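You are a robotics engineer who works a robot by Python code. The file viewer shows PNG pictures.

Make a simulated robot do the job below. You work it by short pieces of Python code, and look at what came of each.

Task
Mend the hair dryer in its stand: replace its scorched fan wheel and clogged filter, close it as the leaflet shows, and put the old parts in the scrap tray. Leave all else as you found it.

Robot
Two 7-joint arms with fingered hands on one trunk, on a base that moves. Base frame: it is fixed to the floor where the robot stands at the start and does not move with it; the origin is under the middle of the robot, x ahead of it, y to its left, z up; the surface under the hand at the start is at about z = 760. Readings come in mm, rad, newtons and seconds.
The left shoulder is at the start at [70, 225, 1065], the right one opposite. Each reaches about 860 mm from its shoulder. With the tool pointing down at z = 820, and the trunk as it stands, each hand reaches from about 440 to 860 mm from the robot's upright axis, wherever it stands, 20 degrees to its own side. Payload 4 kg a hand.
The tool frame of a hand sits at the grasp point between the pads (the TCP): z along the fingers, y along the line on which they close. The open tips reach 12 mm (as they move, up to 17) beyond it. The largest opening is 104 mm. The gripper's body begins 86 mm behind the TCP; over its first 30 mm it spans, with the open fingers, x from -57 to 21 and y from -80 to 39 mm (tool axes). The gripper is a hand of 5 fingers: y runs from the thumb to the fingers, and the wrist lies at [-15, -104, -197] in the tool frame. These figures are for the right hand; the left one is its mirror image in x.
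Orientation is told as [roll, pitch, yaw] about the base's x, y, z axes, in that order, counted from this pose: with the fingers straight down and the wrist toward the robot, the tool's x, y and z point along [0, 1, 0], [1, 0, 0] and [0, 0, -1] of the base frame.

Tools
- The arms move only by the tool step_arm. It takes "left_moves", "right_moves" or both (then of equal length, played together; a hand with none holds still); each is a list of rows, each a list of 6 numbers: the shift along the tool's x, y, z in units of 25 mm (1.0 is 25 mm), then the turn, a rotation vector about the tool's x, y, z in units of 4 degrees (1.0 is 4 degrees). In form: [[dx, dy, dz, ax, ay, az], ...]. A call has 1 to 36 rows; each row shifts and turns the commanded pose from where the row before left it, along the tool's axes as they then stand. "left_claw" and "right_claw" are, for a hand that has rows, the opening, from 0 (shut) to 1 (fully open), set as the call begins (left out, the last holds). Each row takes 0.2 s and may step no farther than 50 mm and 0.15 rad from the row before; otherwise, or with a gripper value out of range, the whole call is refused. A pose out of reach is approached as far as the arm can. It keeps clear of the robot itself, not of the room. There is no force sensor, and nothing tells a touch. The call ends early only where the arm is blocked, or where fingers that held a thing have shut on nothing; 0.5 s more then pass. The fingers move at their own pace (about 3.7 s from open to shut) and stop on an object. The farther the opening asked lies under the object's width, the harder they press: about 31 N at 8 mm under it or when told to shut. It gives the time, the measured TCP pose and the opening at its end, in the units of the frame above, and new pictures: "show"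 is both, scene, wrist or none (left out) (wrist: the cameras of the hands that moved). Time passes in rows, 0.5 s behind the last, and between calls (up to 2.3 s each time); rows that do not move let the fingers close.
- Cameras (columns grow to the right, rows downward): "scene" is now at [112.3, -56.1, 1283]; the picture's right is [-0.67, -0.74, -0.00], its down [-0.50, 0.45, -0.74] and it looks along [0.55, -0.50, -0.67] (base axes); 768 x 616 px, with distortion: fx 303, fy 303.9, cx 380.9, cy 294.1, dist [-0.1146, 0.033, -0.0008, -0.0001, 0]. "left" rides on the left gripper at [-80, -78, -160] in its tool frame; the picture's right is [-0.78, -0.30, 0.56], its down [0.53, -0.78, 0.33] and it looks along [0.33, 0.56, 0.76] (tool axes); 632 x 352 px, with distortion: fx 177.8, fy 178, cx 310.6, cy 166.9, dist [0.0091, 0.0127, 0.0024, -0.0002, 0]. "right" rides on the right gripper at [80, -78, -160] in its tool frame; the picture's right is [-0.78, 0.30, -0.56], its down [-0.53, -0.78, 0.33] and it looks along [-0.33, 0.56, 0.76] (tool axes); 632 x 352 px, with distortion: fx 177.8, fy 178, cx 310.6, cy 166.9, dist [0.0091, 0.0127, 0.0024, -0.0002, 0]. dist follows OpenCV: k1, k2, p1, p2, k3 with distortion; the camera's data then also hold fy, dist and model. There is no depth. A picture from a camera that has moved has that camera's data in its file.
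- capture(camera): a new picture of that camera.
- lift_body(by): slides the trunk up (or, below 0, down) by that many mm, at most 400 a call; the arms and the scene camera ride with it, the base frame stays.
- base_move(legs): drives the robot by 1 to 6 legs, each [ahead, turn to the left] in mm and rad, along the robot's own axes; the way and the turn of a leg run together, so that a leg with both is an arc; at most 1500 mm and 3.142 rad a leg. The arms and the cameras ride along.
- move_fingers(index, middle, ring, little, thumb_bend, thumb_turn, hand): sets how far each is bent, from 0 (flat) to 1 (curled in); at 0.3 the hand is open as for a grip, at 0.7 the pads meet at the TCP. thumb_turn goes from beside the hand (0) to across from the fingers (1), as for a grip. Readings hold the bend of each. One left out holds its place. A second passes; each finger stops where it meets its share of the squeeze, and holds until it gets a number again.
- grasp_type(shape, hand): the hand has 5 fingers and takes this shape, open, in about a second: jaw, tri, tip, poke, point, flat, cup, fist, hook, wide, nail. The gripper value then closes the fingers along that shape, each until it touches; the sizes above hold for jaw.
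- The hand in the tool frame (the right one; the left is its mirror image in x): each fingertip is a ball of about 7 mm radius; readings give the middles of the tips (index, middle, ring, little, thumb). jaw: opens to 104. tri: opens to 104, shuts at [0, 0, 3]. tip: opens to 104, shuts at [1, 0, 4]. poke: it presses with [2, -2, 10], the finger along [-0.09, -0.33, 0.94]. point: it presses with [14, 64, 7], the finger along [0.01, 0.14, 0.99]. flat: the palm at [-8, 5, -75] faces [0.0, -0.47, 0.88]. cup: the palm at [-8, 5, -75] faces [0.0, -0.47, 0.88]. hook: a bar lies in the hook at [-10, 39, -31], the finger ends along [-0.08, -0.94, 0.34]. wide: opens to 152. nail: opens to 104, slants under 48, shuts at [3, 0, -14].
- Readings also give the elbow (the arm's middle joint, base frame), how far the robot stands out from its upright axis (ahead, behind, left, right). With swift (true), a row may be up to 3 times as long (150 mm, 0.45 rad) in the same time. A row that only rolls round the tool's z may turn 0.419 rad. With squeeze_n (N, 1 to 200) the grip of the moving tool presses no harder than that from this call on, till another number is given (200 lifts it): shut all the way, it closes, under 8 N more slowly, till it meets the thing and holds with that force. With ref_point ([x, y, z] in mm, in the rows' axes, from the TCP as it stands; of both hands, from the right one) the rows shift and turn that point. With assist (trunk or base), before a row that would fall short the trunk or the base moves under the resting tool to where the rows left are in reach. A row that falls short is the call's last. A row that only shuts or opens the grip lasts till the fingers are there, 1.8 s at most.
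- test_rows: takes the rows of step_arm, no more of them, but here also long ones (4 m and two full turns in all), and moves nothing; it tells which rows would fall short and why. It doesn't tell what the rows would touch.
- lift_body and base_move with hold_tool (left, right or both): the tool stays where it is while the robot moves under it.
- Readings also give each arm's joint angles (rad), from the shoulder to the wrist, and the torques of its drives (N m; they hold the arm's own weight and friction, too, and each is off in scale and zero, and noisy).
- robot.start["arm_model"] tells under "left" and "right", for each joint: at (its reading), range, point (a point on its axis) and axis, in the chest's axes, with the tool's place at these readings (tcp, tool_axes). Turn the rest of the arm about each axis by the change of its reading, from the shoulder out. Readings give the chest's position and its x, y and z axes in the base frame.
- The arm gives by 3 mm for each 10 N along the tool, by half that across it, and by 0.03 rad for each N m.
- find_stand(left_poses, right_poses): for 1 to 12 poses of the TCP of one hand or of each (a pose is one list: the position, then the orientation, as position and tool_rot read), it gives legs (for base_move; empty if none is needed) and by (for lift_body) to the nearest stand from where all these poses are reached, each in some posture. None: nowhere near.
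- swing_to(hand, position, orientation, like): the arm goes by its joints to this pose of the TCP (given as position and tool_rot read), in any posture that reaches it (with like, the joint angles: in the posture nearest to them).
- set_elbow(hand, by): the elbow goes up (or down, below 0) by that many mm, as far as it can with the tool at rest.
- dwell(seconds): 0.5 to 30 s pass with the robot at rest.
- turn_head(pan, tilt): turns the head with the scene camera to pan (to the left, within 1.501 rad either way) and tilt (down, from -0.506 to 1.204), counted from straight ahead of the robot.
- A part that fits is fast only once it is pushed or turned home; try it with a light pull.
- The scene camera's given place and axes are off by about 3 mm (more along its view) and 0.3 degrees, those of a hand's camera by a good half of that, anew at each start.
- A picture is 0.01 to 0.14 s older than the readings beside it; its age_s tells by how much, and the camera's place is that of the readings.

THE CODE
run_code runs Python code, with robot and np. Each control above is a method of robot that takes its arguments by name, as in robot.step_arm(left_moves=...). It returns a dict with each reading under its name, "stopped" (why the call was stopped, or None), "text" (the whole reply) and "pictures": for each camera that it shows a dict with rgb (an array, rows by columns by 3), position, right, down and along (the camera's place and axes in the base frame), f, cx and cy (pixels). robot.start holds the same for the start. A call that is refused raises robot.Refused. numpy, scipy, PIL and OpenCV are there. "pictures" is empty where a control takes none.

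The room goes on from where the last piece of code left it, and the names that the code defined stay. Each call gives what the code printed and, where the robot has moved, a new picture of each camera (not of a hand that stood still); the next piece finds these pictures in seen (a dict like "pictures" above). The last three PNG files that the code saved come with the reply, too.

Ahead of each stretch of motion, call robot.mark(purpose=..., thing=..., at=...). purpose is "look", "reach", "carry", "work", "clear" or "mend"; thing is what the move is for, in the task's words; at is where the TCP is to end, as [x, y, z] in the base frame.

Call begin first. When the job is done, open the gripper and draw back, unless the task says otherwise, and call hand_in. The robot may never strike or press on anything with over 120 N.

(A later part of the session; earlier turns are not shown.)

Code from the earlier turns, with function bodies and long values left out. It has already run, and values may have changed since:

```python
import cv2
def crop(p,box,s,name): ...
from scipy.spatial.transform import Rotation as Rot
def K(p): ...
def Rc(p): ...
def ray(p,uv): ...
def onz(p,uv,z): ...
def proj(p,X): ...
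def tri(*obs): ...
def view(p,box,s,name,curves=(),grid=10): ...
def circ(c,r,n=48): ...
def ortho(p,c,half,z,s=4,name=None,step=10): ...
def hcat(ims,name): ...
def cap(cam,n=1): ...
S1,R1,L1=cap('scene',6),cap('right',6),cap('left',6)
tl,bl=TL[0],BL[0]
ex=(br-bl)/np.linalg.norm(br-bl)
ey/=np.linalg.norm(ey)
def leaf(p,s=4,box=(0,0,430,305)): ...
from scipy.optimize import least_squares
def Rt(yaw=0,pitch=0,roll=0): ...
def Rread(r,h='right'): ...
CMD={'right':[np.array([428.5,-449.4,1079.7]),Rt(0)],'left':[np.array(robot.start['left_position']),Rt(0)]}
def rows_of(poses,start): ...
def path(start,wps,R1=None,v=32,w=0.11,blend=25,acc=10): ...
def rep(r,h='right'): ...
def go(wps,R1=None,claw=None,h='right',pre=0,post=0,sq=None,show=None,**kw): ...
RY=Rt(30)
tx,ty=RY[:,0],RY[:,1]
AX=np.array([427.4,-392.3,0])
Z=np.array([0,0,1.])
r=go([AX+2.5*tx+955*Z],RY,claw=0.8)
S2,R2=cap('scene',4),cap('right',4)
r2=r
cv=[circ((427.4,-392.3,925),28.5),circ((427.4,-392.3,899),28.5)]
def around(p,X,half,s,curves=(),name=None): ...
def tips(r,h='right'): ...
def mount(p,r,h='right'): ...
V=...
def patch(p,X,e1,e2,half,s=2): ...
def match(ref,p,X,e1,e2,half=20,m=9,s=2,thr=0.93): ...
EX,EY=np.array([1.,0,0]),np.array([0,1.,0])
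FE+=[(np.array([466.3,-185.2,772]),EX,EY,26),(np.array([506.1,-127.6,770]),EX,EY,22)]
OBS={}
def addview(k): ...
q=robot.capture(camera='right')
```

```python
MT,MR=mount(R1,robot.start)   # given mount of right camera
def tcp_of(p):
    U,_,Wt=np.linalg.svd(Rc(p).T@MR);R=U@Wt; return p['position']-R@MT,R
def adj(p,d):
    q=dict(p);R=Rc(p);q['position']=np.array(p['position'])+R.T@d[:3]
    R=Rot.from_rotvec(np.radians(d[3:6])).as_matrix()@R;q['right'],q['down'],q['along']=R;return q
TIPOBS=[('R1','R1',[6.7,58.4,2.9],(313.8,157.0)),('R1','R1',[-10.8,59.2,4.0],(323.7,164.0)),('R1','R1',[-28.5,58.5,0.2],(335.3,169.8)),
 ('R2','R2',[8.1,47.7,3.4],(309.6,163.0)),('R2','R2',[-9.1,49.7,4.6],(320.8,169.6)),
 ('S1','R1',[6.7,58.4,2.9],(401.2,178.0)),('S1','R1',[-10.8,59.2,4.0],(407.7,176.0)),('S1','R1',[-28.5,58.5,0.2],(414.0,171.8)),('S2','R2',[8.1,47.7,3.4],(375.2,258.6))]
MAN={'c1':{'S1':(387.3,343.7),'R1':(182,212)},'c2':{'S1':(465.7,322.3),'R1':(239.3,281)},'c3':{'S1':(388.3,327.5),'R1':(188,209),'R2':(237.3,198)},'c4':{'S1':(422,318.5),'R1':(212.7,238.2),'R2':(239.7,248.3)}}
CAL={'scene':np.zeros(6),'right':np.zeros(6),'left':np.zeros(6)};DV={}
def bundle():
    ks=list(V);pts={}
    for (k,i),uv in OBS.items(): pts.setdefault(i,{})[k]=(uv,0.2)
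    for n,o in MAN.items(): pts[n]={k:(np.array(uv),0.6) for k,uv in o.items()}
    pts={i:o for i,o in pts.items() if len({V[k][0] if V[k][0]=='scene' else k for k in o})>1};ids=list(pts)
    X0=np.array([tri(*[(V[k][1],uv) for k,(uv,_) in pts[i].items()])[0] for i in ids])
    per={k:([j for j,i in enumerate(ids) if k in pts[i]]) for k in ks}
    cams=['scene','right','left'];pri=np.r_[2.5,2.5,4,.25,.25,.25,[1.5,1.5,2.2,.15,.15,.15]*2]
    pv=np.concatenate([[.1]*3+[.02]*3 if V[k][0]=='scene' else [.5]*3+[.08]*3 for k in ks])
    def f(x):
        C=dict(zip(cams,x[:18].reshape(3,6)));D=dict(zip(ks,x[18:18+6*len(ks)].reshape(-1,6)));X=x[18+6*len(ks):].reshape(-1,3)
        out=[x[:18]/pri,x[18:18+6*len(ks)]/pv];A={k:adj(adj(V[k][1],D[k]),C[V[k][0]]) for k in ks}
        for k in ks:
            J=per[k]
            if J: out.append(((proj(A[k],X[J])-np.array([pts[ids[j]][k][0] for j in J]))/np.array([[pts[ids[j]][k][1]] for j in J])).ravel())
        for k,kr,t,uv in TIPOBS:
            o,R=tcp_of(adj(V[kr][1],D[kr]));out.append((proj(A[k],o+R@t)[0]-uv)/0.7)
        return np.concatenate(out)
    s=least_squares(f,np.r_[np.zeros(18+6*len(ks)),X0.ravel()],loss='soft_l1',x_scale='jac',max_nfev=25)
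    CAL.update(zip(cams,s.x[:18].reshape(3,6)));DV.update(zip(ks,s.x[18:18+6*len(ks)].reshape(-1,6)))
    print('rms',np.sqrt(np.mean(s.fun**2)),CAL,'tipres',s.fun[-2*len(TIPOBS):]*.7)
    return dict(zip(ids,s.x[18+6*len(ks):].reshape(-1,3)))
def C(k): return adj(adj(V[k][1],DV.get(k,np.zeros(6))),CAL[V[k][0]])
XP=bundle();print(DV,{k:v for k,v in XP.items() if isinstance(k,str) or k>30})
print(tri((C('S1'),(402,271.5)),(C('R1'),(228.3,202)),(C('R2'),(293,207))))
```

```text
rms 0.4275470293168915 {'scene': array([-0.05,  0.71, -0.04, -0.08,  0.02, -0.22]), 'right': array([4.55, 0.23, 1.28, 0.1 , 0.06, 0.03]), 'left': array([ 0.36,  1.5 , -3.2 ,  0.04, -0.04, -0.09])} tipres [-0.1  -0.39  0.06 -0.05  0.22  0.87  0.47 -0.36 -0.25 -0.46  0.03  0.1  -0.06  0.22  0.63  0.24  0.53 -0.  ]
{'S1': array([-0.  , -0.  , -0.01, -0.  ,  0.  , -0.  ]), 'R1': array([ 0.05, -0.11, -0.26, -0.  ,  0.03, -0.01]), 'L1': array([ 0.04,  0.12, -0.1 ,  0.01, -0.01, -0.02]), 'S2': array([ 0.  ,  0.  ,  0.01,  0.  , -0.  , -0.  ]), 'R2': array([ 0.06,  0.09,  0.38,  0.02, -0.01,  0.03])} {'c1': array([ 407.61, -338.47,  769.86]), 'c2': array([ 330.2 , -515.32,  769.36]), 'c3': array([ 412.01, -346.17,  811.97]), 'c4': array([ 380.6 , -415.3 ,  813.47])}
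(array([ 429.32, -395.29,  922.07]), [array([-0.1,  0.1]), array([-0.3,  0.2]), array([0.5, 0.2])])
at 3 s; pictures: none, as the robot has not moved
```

```python
from scipy.ndimage import map_coordinates, gaussian_filter1d
def edges(p,c,r,a0,a1,rng=2.5,n=24,gmin=6):
    # angles are counted from the side that faces away from the camera
    d=np.array(c[:2])-p['position'][:2];t=np.arctan2(d[1],d[0])+np.radians(np.linspace(a0,a1,n))
    f=lambda t:proj(p,np.c_[c[0]+r*np.cos(t),c[1]+r*np.sin(t),np.full(len(t),c[2])])
    uv=f(t);T=f(t+.01)-uv;N=np.c_[T[:,1],-T[:,0]];N/=np.linalg.norm(N,axis=1)[:,None]
    s=np.arange(-rng-1,rng+1.01,.1);out=[];im=p['rgb'].astype(np.float32)
    for a,b in zip(uv,N):
        q=(a+s[:,None]*b).astype(np.float32);v=cv2.remap(im,q[None,:,0],q[None,:,1],cv2.INTER_CUBIC)[0]
        g=np.linalg.norm(gaussian_filter1d(v,5,axis=0,order=1),axis=1)[10:-10]*10;i=g.argmax()
        if 0<i<len(g)-1 and g[i]>gmin: out.append(q[i+10])
    return out
def fitc(x0,items,rng=2.5,it=3):
    x=np.array(x0,float)
    for k in range(it):
        E=[]
        for p,fn,a0,a1 in items:
            c,r=fn(x);E.append(np.array([ray(p,e) for e in edges(p,c,r,a0,a1,rng if k==0 else min(rng,1.5))]).reshape(-1,3))
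        def res(x,sep=False):
            o=[]
            for (p,fn,_,_),D in zip(items,E):
                c,r=fn(x);X=p['position']+D*((c[2]-p['position'][2])/D[:,2])[:,None]
                o.append((np.hypot(X[:,0]-c[0],X[:,1]-c[1])-r)/(np.linalg.norm(p['position']-c)/p['f']))
            return o if sep else np.concatenate(o+[(x-x0)*.02])
        x=least_squares(res,x,loss='soft_l1',f_scale=.3).x
    print('fit',x,[(len(o),round(float(np.median(o)),2),round(float(np.std(o)),2)) for o in res(x,True) if len(o)]);return x
top=lambda x:((x[0],x[1],x[2]),x[3]);bot=lambda x:((x[0],x[1],x[4]),x[3])
xc=fitc([429.3,-395.3,921,29,897],[(C('S1'),top,-90,20),(C('S1'),bot,110,250),(C('R1'),top,-80,80),(C('R1'),bot,110,250),(C('R2'),top,-10,80),(C('R2'),bot,110,230)])
cv=[circ(*top(xc)),circ(*bot(xc))]
hcat([around(C(k),xc[:3]-10*Z,h,600/2/h,cv) for k,h in(('S1',22),('R1',28),('R2',34))],'a.png')
hole=lambda x:((x[0],x[1],x[2]),x[4])
xf=fitc([468,-186,771,25,6.5],[(C(k),top,-85,85) for k in('S1','R1','R2','L1')]+[(C(k),hole,0,345) for k in('S1','R1','L1')])
xh=fitc([507,-128,781,5.7],[(C(k),top,0,345) for k in('S1','R1','L1')],rng=2)
xd=fitc([507,-128,765,21.5],[(C(k),top,100,260) for k in('S1','R1','R2')]+[(C('L1'),top,0,345)],rng=2)
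cv=[circ(*top(xf)),circ(*hole(xf),16),circ(*top(xh),16),circ(*top(xd))]
hcat([around(C(k),(487,-157,770),h,600/2/h,cv) for k,h in(('S1',36),('R1',36),('L1',54))],'b.png')
```

```text
fit [ 431.56 -397.06  918.72   29.44  893.85] [(21, -0.02, 0.3), (23, 0.02, 0.28), (23, -0.18, 0.21), (22, 0.22, 0.21), (22, -0.01, 0.65), (24, -0.09, 0.24)]
fit [ 465.14 -186.43  774.7    24.13    6.47] [(24, -0.06, 0.16), (24, 0.01, 0.11), (24, 0.03, 0.14), (24, 0.01, 0.11), (24, 0.02, 0.16), (24, -0.11, 0.11), (24, 0.04, 0.1)]
fit [ 504.73 -128.76  784.      5.96] [(24, 0.01, 0.11), (24, 0.01, 0.1), (24, -0.06, 0.11)]
fit [ 504.83 -128.77  764.16   20.59] [(24, 0.15, 0.21), (24, 0.06, 0.21), (24, -0.21, 0.25), (24, 0.08, 0.15)]
at 3 s; pictures: a.png, b.png
```

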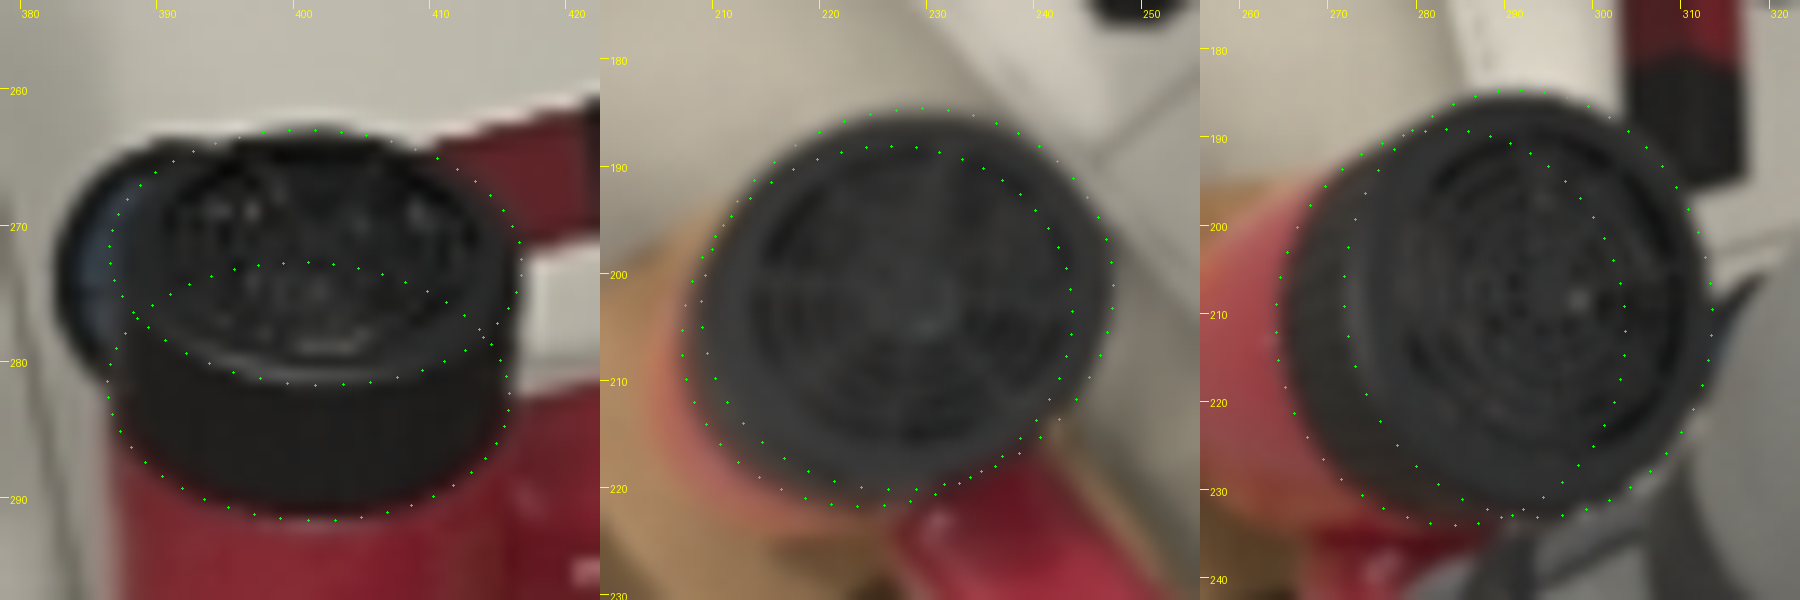

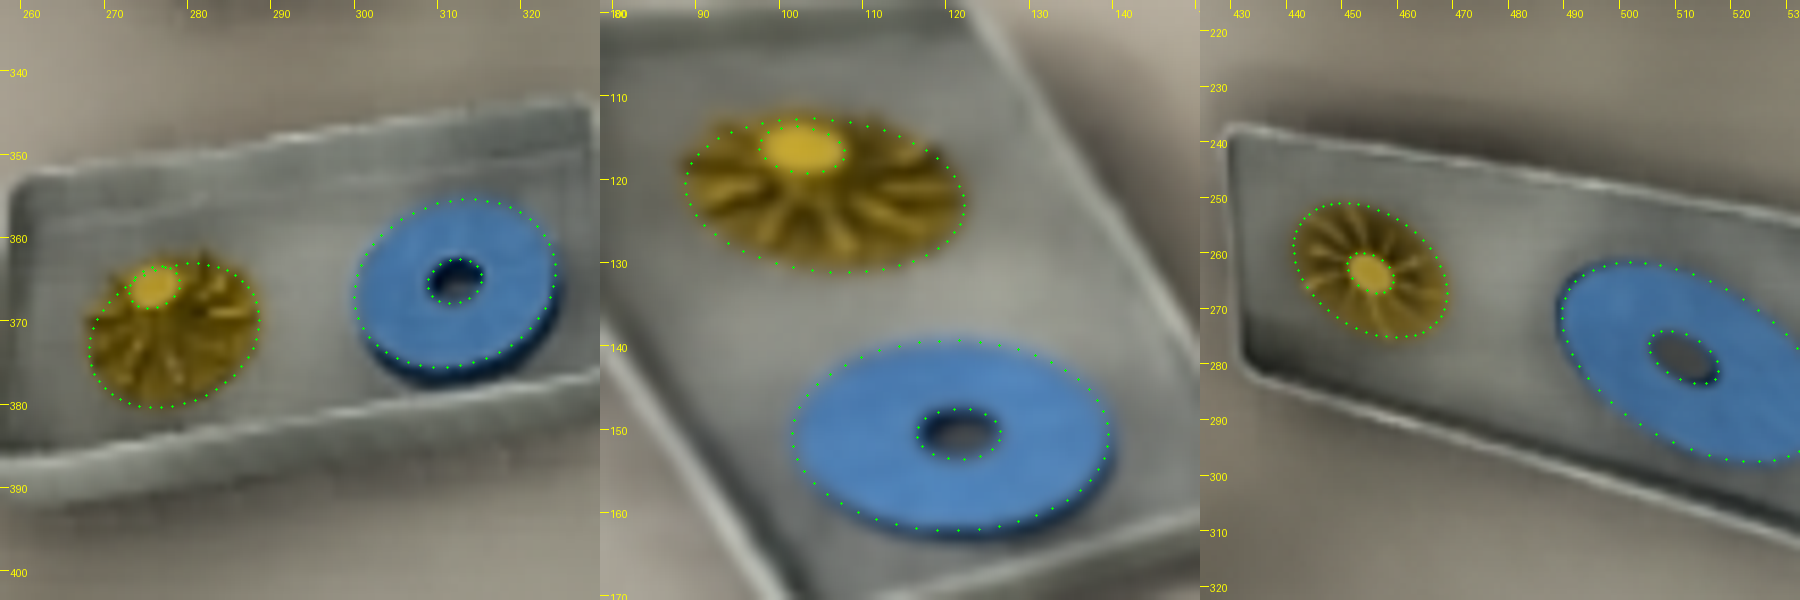

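```python
AX=np.array([431.2,-396.7,0])
robot.mark(purpose='reach',thing='end cap of the hair dryer',at=[431,-396,911])
r=go([AX+0.4*tx+932*Z,AX+0.4*tx+911*Z],claw=0.72,v=14,acc=7,show='wrist')
print(mount(r['pictures']['right'],r)[0])
def snap(n,r=None,left=False):
    V['S%d'%n]=('scene',cap('scene',4),r);V['R%d'%n]=('right',cap('right',4),r)
    if left:V['L%d'%n]=('left',cap('left',4),r)
    o,R=tcp_of(V['R%d'%n][1]);print('settled tcp',o,'err',o-CMD['right'][0],'rot',np.degrees(Rot.from_matrix(R@CMD['right'][1].T).as_rotvec()))
    return C('S%d'%n),C('R%d'%n)
def both(s,w,X,cv=(),name='a.png',hs=40,hr=60): hcat([around(s,X,hs,400/hs,cv),around(w,X,hr,400/hr,cv)],name)
s,w=snap(3,r);both(s,w,AX+905*Z,[circ(*top(xc)),circ(*bot(xc)),tips(r)])
```

```text
5 rows
t 4.5 stop None pos [ 431.4 -395.9  911.3] err [0.4  0.45 0.3 ] roterr deg [-0.26 -0.02 -0.09] w 75.3
 tips [[7.7, 44.6, 3.4], [-9.1, 43.6, 4.0], [-25.0, -7.3, -54.9], [-36.5, -7.9, -62.2], [-0.7, -44.7, 2.7]] bend [0.41, 0.41, 0.95, 0.96, 0.41, 0.99]
 q [0.679, 1.763, -0.646, 2.049, 1.845, -0.904, -0.209] tq [5.72, 9.99, 6.55, -0.82, 0.11, 0.59, 0.02] elbow [50.0, -549.3, 1116.2] chest [0.6, -0.6, 1065.3]
[  81.46  -78.26 -159.87]
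settled tcp [ 431.93 -395.54  911.32] err [0.93 0.81 0.32] rot [-0.11 -0.03  0.01]
at 4 s; pictures: scene, right, a.png
```

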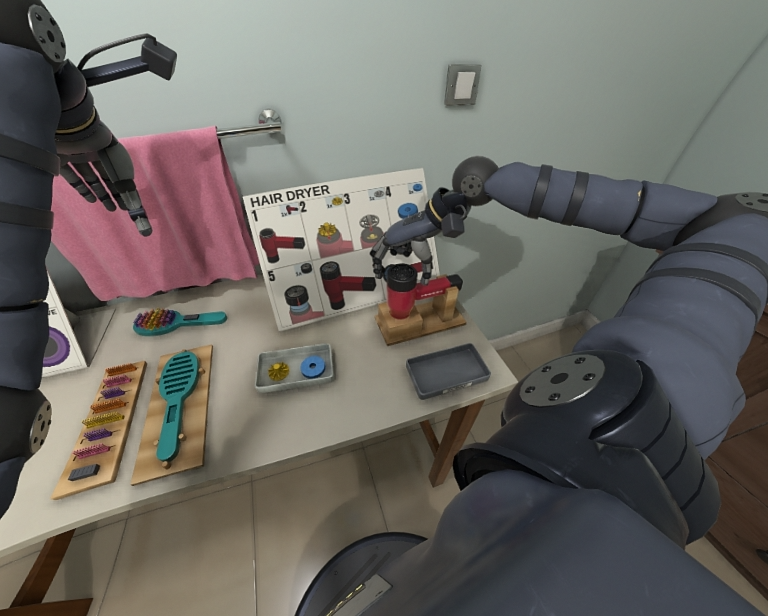

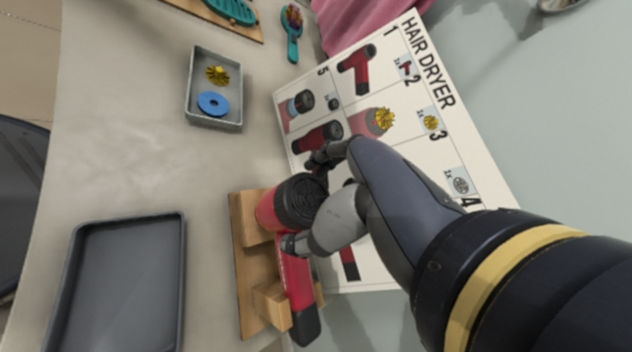

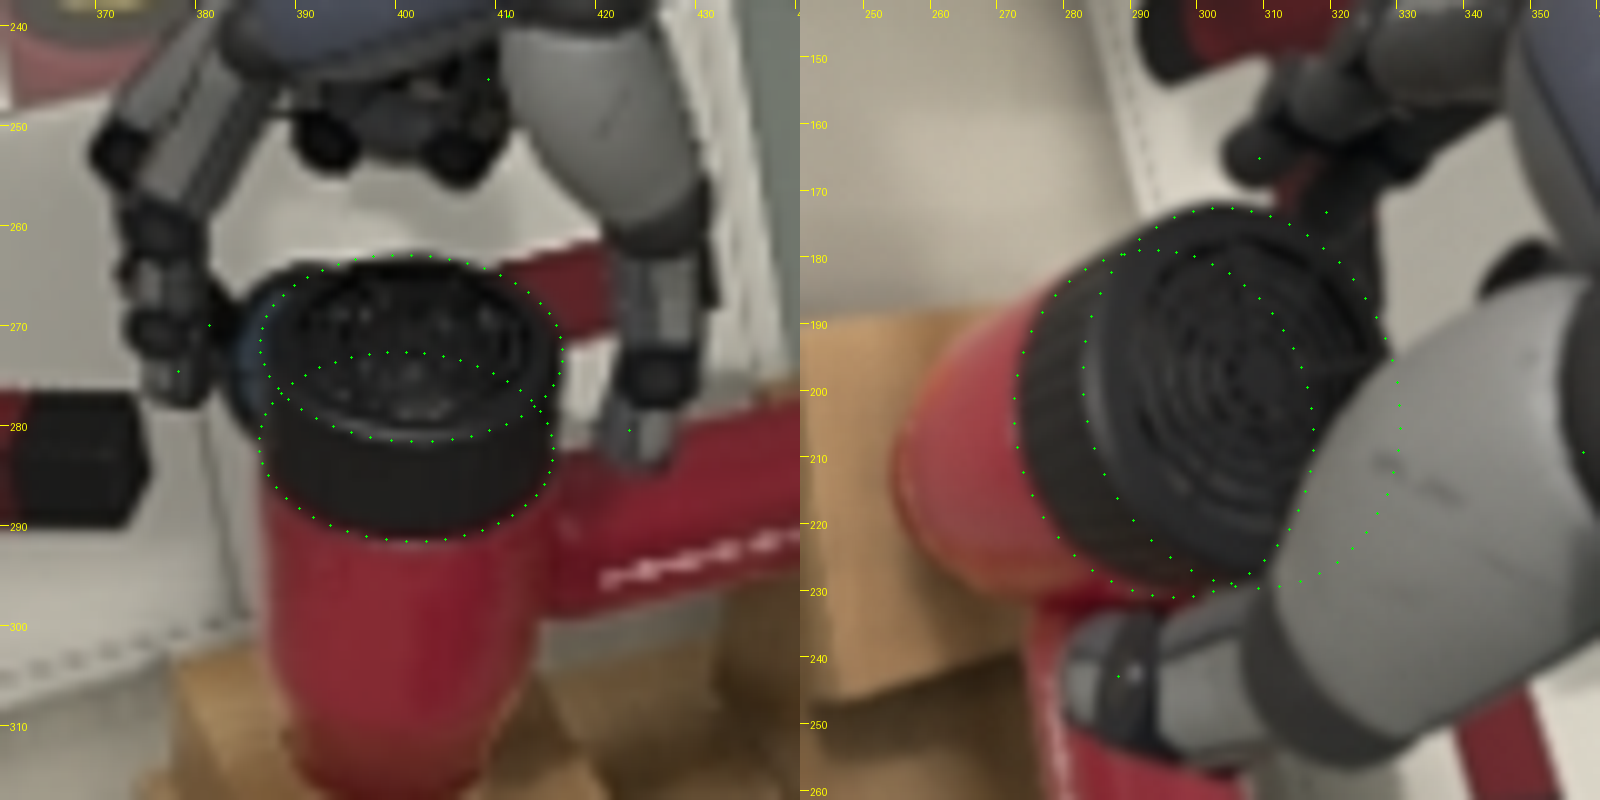

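```python
r=go(None,claw=0.42,post=1,sq=28,show='wrist');print(mount(r['pictures']['right'],r)[0])
s,w=snap(4,r);both(s,w,AX+905*Z,[circ(*top(xc)),circ(*bot(xc)),tips(r)])
CAPGRIP=CMD['right'][0].copy()
robot.mark(purpose='work',thing='end cap of the hair dryer',at=[431,-396,918])
r=go([CAPGRIP+7*Z],v=2,acc=2)
s,w=snap(5,r);both(s,w,AX+905*Z,[circ(*top(xc)),circ(*bot(xc)),tips(r)],'b.png')
```

```text
1 rows
t 5.8 stop None pos [ 431.5 -396.1  911.4] err [0.5  0.25 0.4 ] roterr deg [-0.26 -0.02 -0.09] w 46.6
 tips [[9.5, 33.2, 4.2], [-9.4, 33.3, 3.9], [-25.1, -7.0, -60.9], [-35.5, -8.6, -66.7], [-0.3, -35.0, 3.0]] bend [0.5, 0.5, 0.99, 1.0, 0.55, 1.0]
 q [0.679, 1.763, -0.644, 2.049, 1.845, -0.906, -0.211] tq [5.47, 9.74, 6.94, -0.86, -0.05, 0.63, 0.05] elbow [50.0, -549.3, 1116.2] chest [0.7, -0.6, 1065.3]
[  81.6   -78.3  -159.87]
settled tcp [ 431.93 -395.71  911.43] err [0.93 0.64 0.43] rot [-0.13 -0.03  0.  ]
4 rows
t 7.1 stop None pos [ 430.9 -397.2  916.2] err [-0.1  -0.85 -1.8 ] roterr deg [-0.2  -0.11 -0.09] w 47.4
 tips [[8.6, 31.9, 3.9], [-8.9, 32.6, 3.7], [-25.4, -4.2, -65.6], [-36.1, -4.7, -71.4], [0.7, -34.4, 2.9]] bend [0.51, 0.51, 1.0, 1.0, 0.54, 1.0]
 q [0.684, 1.763, -0.632, 2.047, 1.852, -0.922, -0.209] tq [7.41, 9.81, 8.34, -0.92, 0.37, 1.17, 0.15] elbow [50.0, -549.3, 1116.2] chest [0.9, -1.0, 1065.3]
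settled tcp [ 432.42 -397.29  916.57] err [ 1.42 -0.94 -1.43] rot [-0.13 -0.05  0.07]
at 7 s; pictures: scene, right, a.png, b.png
```

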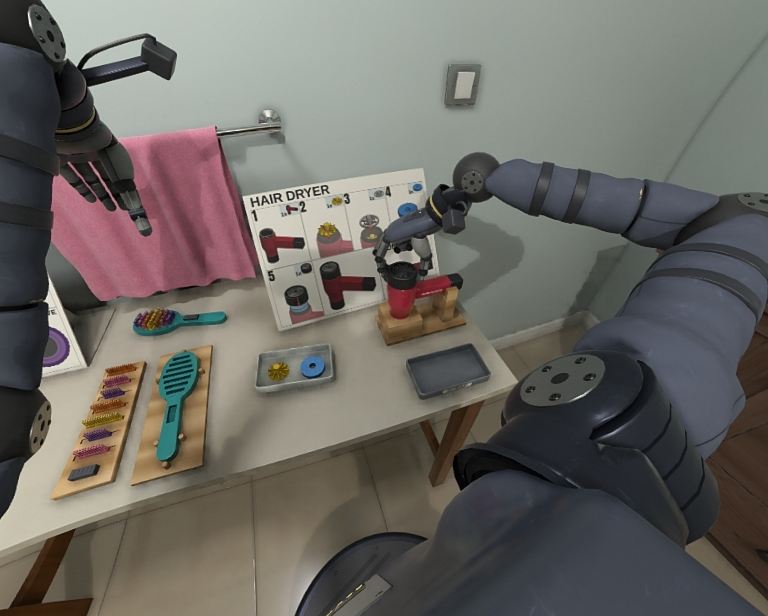

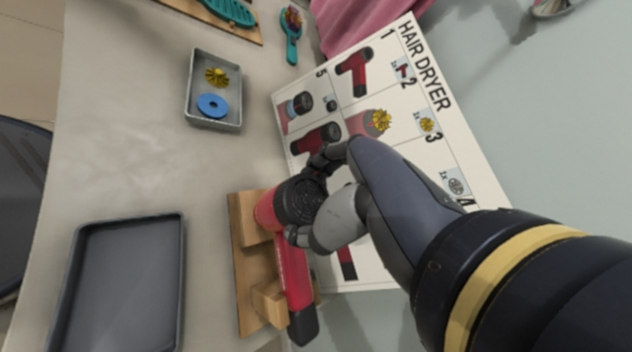

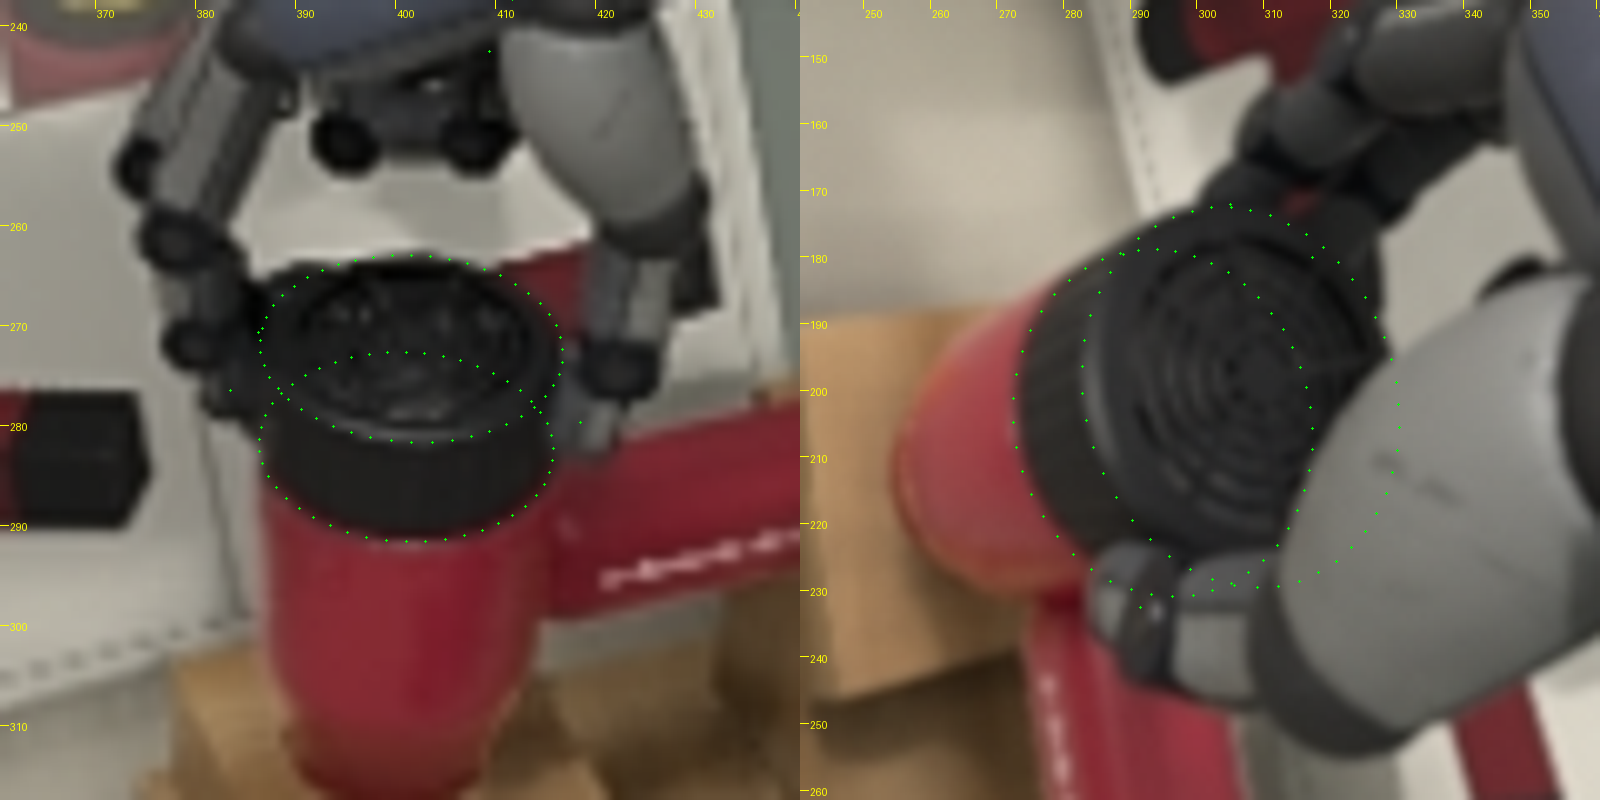

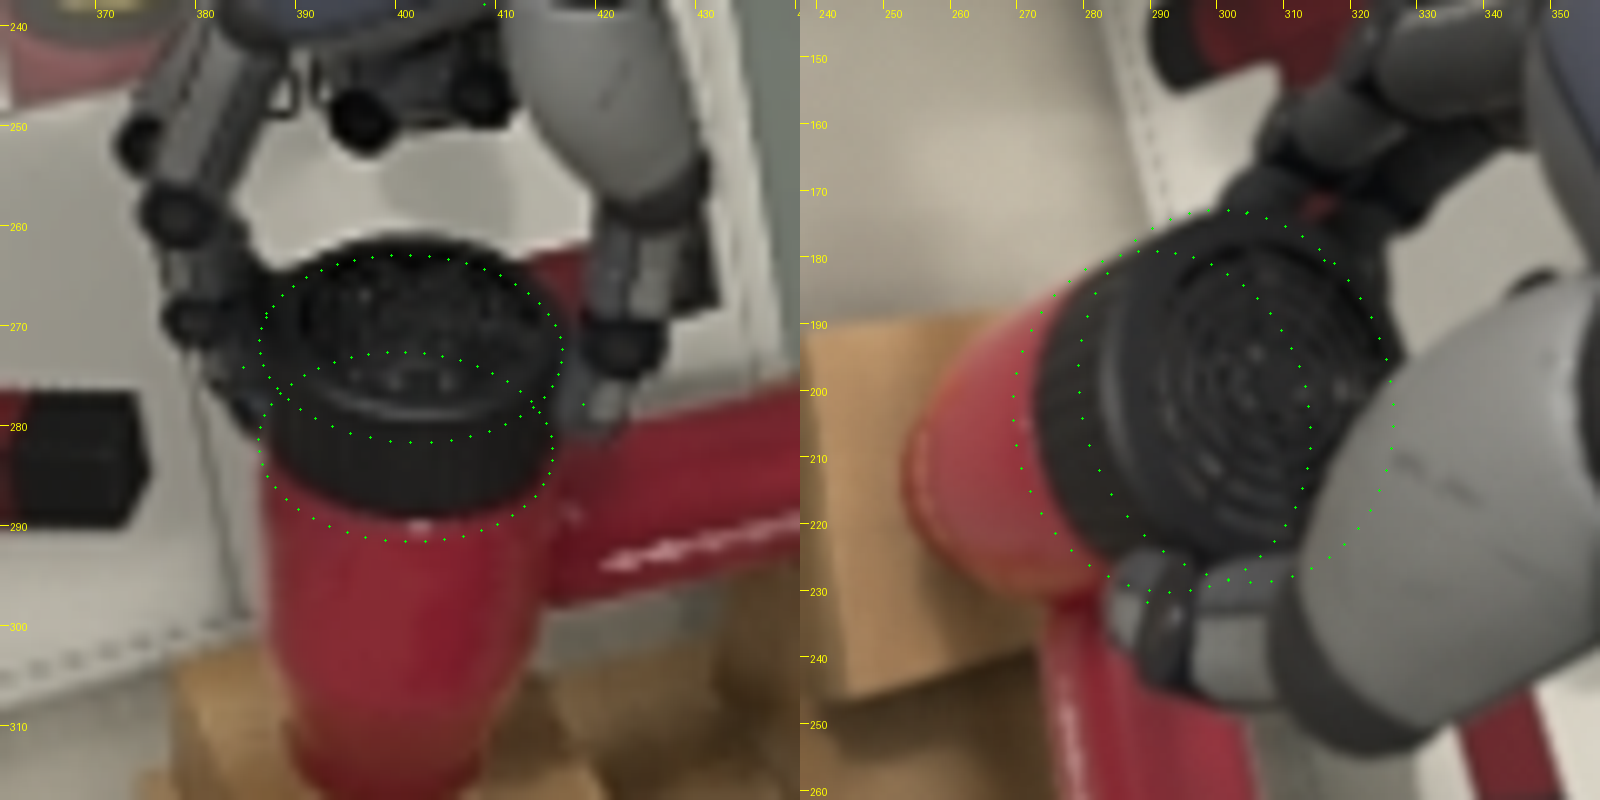

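```python
robot.mark(purpose='work',thing='end cap of the hair dryer',at=[431,-396,911])
ps=path(CMD['right'],[CAPGRIP],v=3,acc=3);ps+=path(ps[-1],[CAPGRIP+[0,0,1e-3]],Rt(40),w=0.045,v=3,acc=3)
def play(ps,h='right',claw=None,sq=None,pre=0,post=0):
    a={h+'_moves':[[0.]*6]*pre+rows_of(ps,CMD[h])+[[0.]*6]*post}
    if claw is not None:a[h+'_claw']=float(claw)
    if sq is not None:a['squeeze_n']=sq
    r=robot.step_arm(**a);CMD[h]=list(ps[-1]);print(len(ps),'rows');rep(r,h);return r
r=play(ps)
s,w=snap(6,r)
hcat([view(C(k),(365,240,475,350),6,None) for k in('S4','S5','S6')],'a.png')
hcat([ortho(C(k),(410,-440),110,885,3,None,20) for k in('R4','R5','R6')],'b.png')
hcat([ortho(C(k),AX,40,919,8,None,10).point(lambda v:min(255,v*3)) for k in('R4','R6')],'c.png')
```

```text
7 rows
t 9.0 stop None pos [ 430.9 -396.7  910. ] err [-0.1  -0.35 -1.  ] roterr deg [ 0.1   0.15 -0.47] w 48.1
 tips [[8.3, 32.9, 3.6], [-9.9, 31.9, 3.9], [-25.4, -4.2, -65.6], [-36.1, -4.7, -71.4], [2.7, -35.7, 3.7]] bend [0.5, 0.51, 1.0, 1.0, 0.54, 0.98]
 q [0.7, 1.712, -0.642, 1.981, 1.957, -0.99, -0.443] tq [5.56, 8.87, 6.32, 0.54, 0.74, 0.54, -0.11] elbow [59.4, -554.0, 1100.1] chest [0.5, -0.8, 1065.3]
settled tcp [ 431.59 -394.97  912.12] err [0.59 1.39 1.12] rot [ 0.21  0.07 -0.45]
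at 9 s; pictures: scene, right, a.png, b.png, c.png
```

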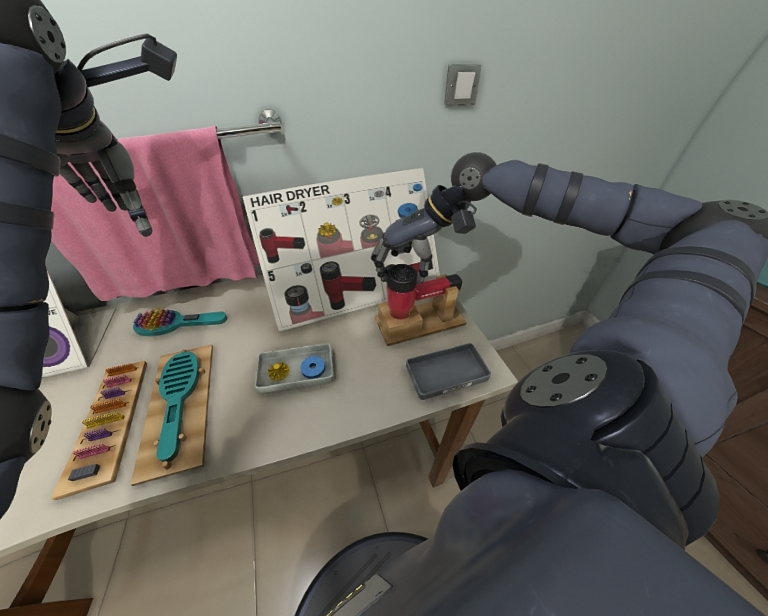

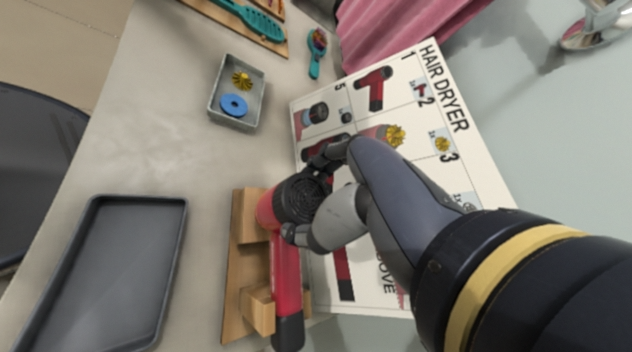

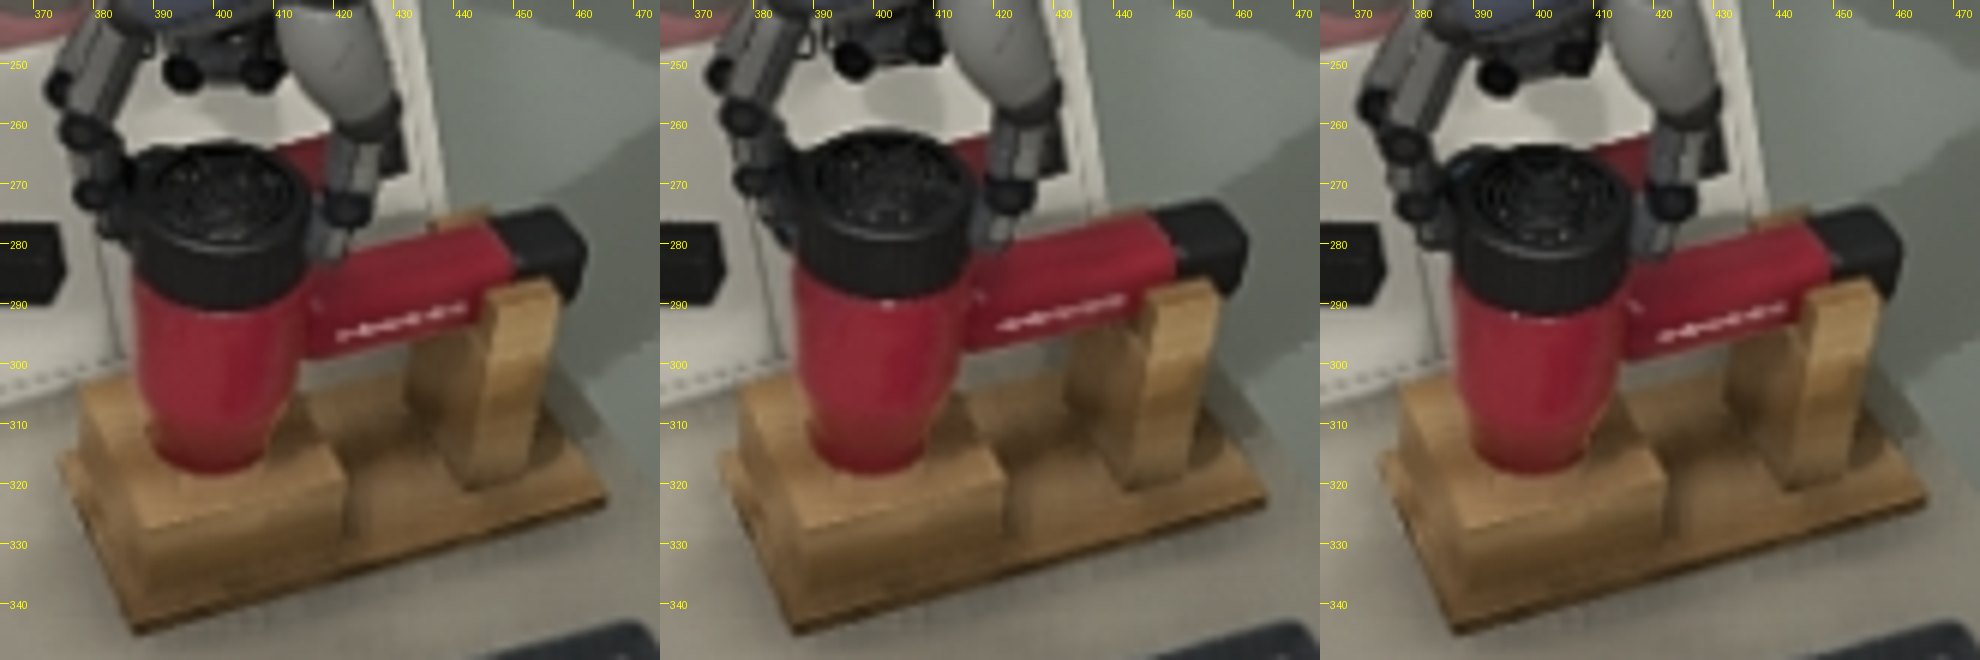

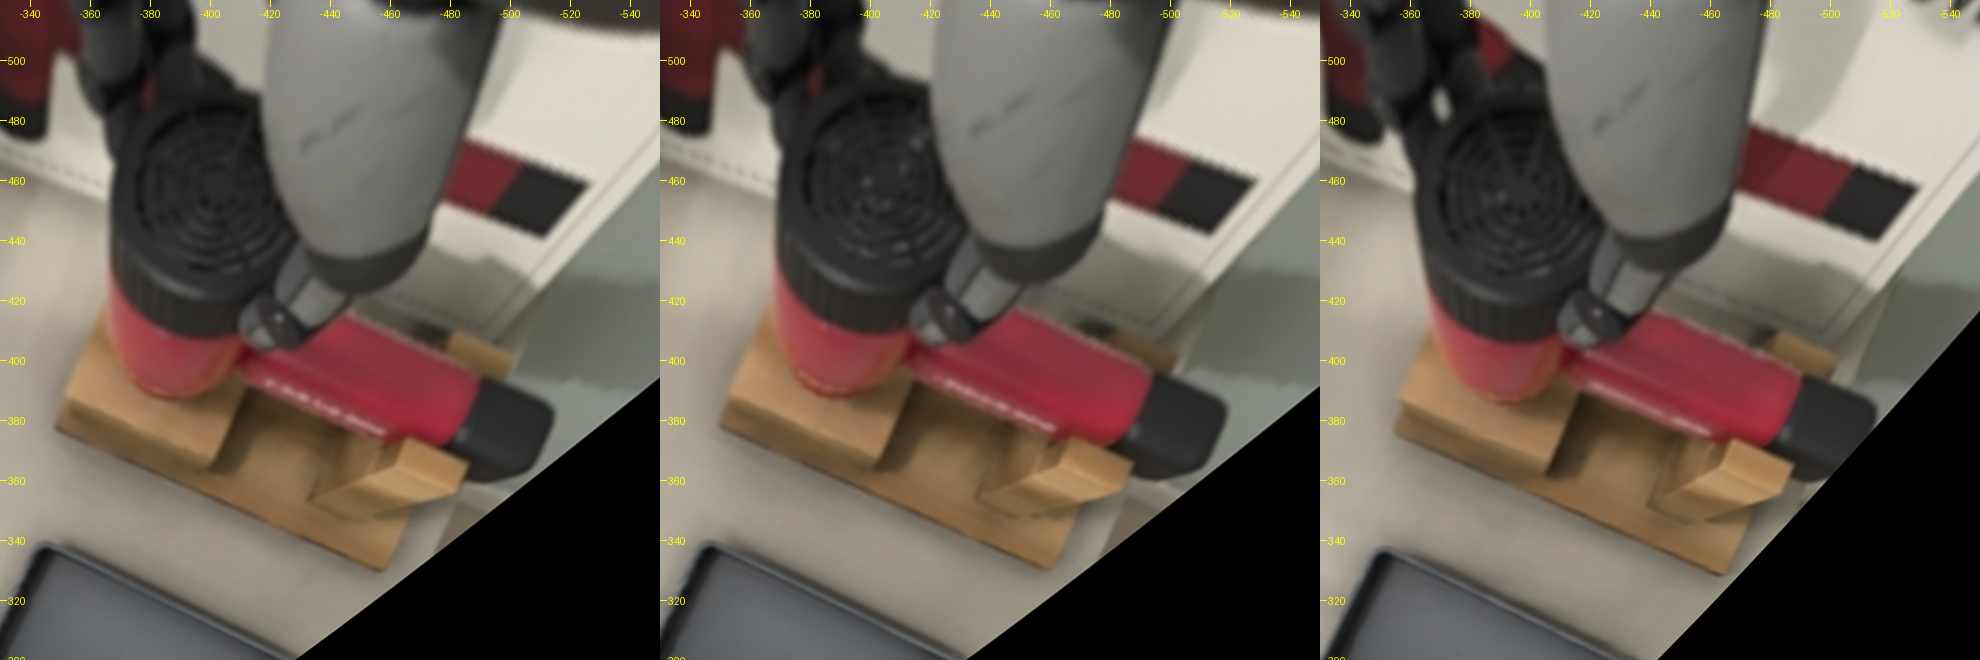

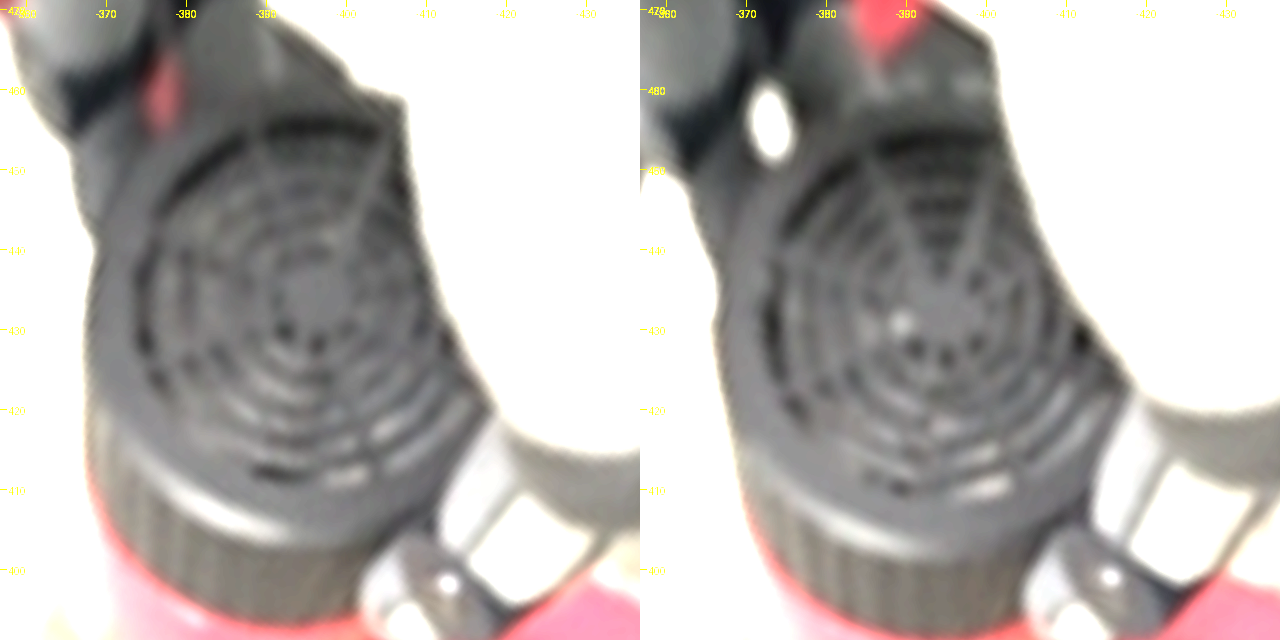

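```python
print(robot.test_rows(right_moves=rows_of([(CAPGRIP,Rt(y)) for y in (55,70,85,100)]+[(CAPGRIP+40*Z,Rt(100))],CMD['right']))['text'])
def turn(y,w=0.07,dz=1e-3): return path(CMD['right'],[CMD['right'][0]+[0,0,dz]],Rt(y),w=w,v=3,acc=3)
r=play(turn(58))
s,w=snap(7,r)
hcat([view(C(k),(365,240,475,350),6,None) for k in('S4','S6','S7')],'a.png')
hcat([ortho(C(k),AX,40,920.5,8,None,10).point(lambda v:min(255,v*3)) for k in('R4','R6','R7')],'c.png')
```

```text
every row is in reach
right fingertips at the last pose, as now bent (base frame): [[417.0, -365.0, 947.0], [435.0, -363.0, 947.0], [456.0, -395.0, 1017.0], [468.0, -394.0, 1022.0], [434.0, -431.0, 948.0]]
5 rows
t 10.5 stop None pos [ 431.  -395.1  911.2] err [0.   1.25 0.2 ] roterr deg [ 0.12 -0.14 -0.07] w 48.1
 tips [[10.3, 31.9, 3.8], [-8.2, 33.0, 4.2], [-25.4, -4.2, -65.6], [-36.1, -4.7, -71.4], [-2.0, -34.8, 3.7]] bend [0.51, 0.5, 1.0, 1.0, 0.55, 1.0]
 q [0.726, 1.593, -0.607, 1.852, 2.07, -1.208, -0.799] tq [6.63, 9.4, 6.78, -0.73, 0.2, 0.38, 0.03] elbow [85.9, -554.0, 1072.6] chest [0.5, -0.4, 1065.3]
settled tcp [ 432.02 -394.05  911.82] err [1.02 2.3  0.81] rot [ 0.19 -0.12 -0.09]
at 10 s; pictures: scene, right, a.png, c.png
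```

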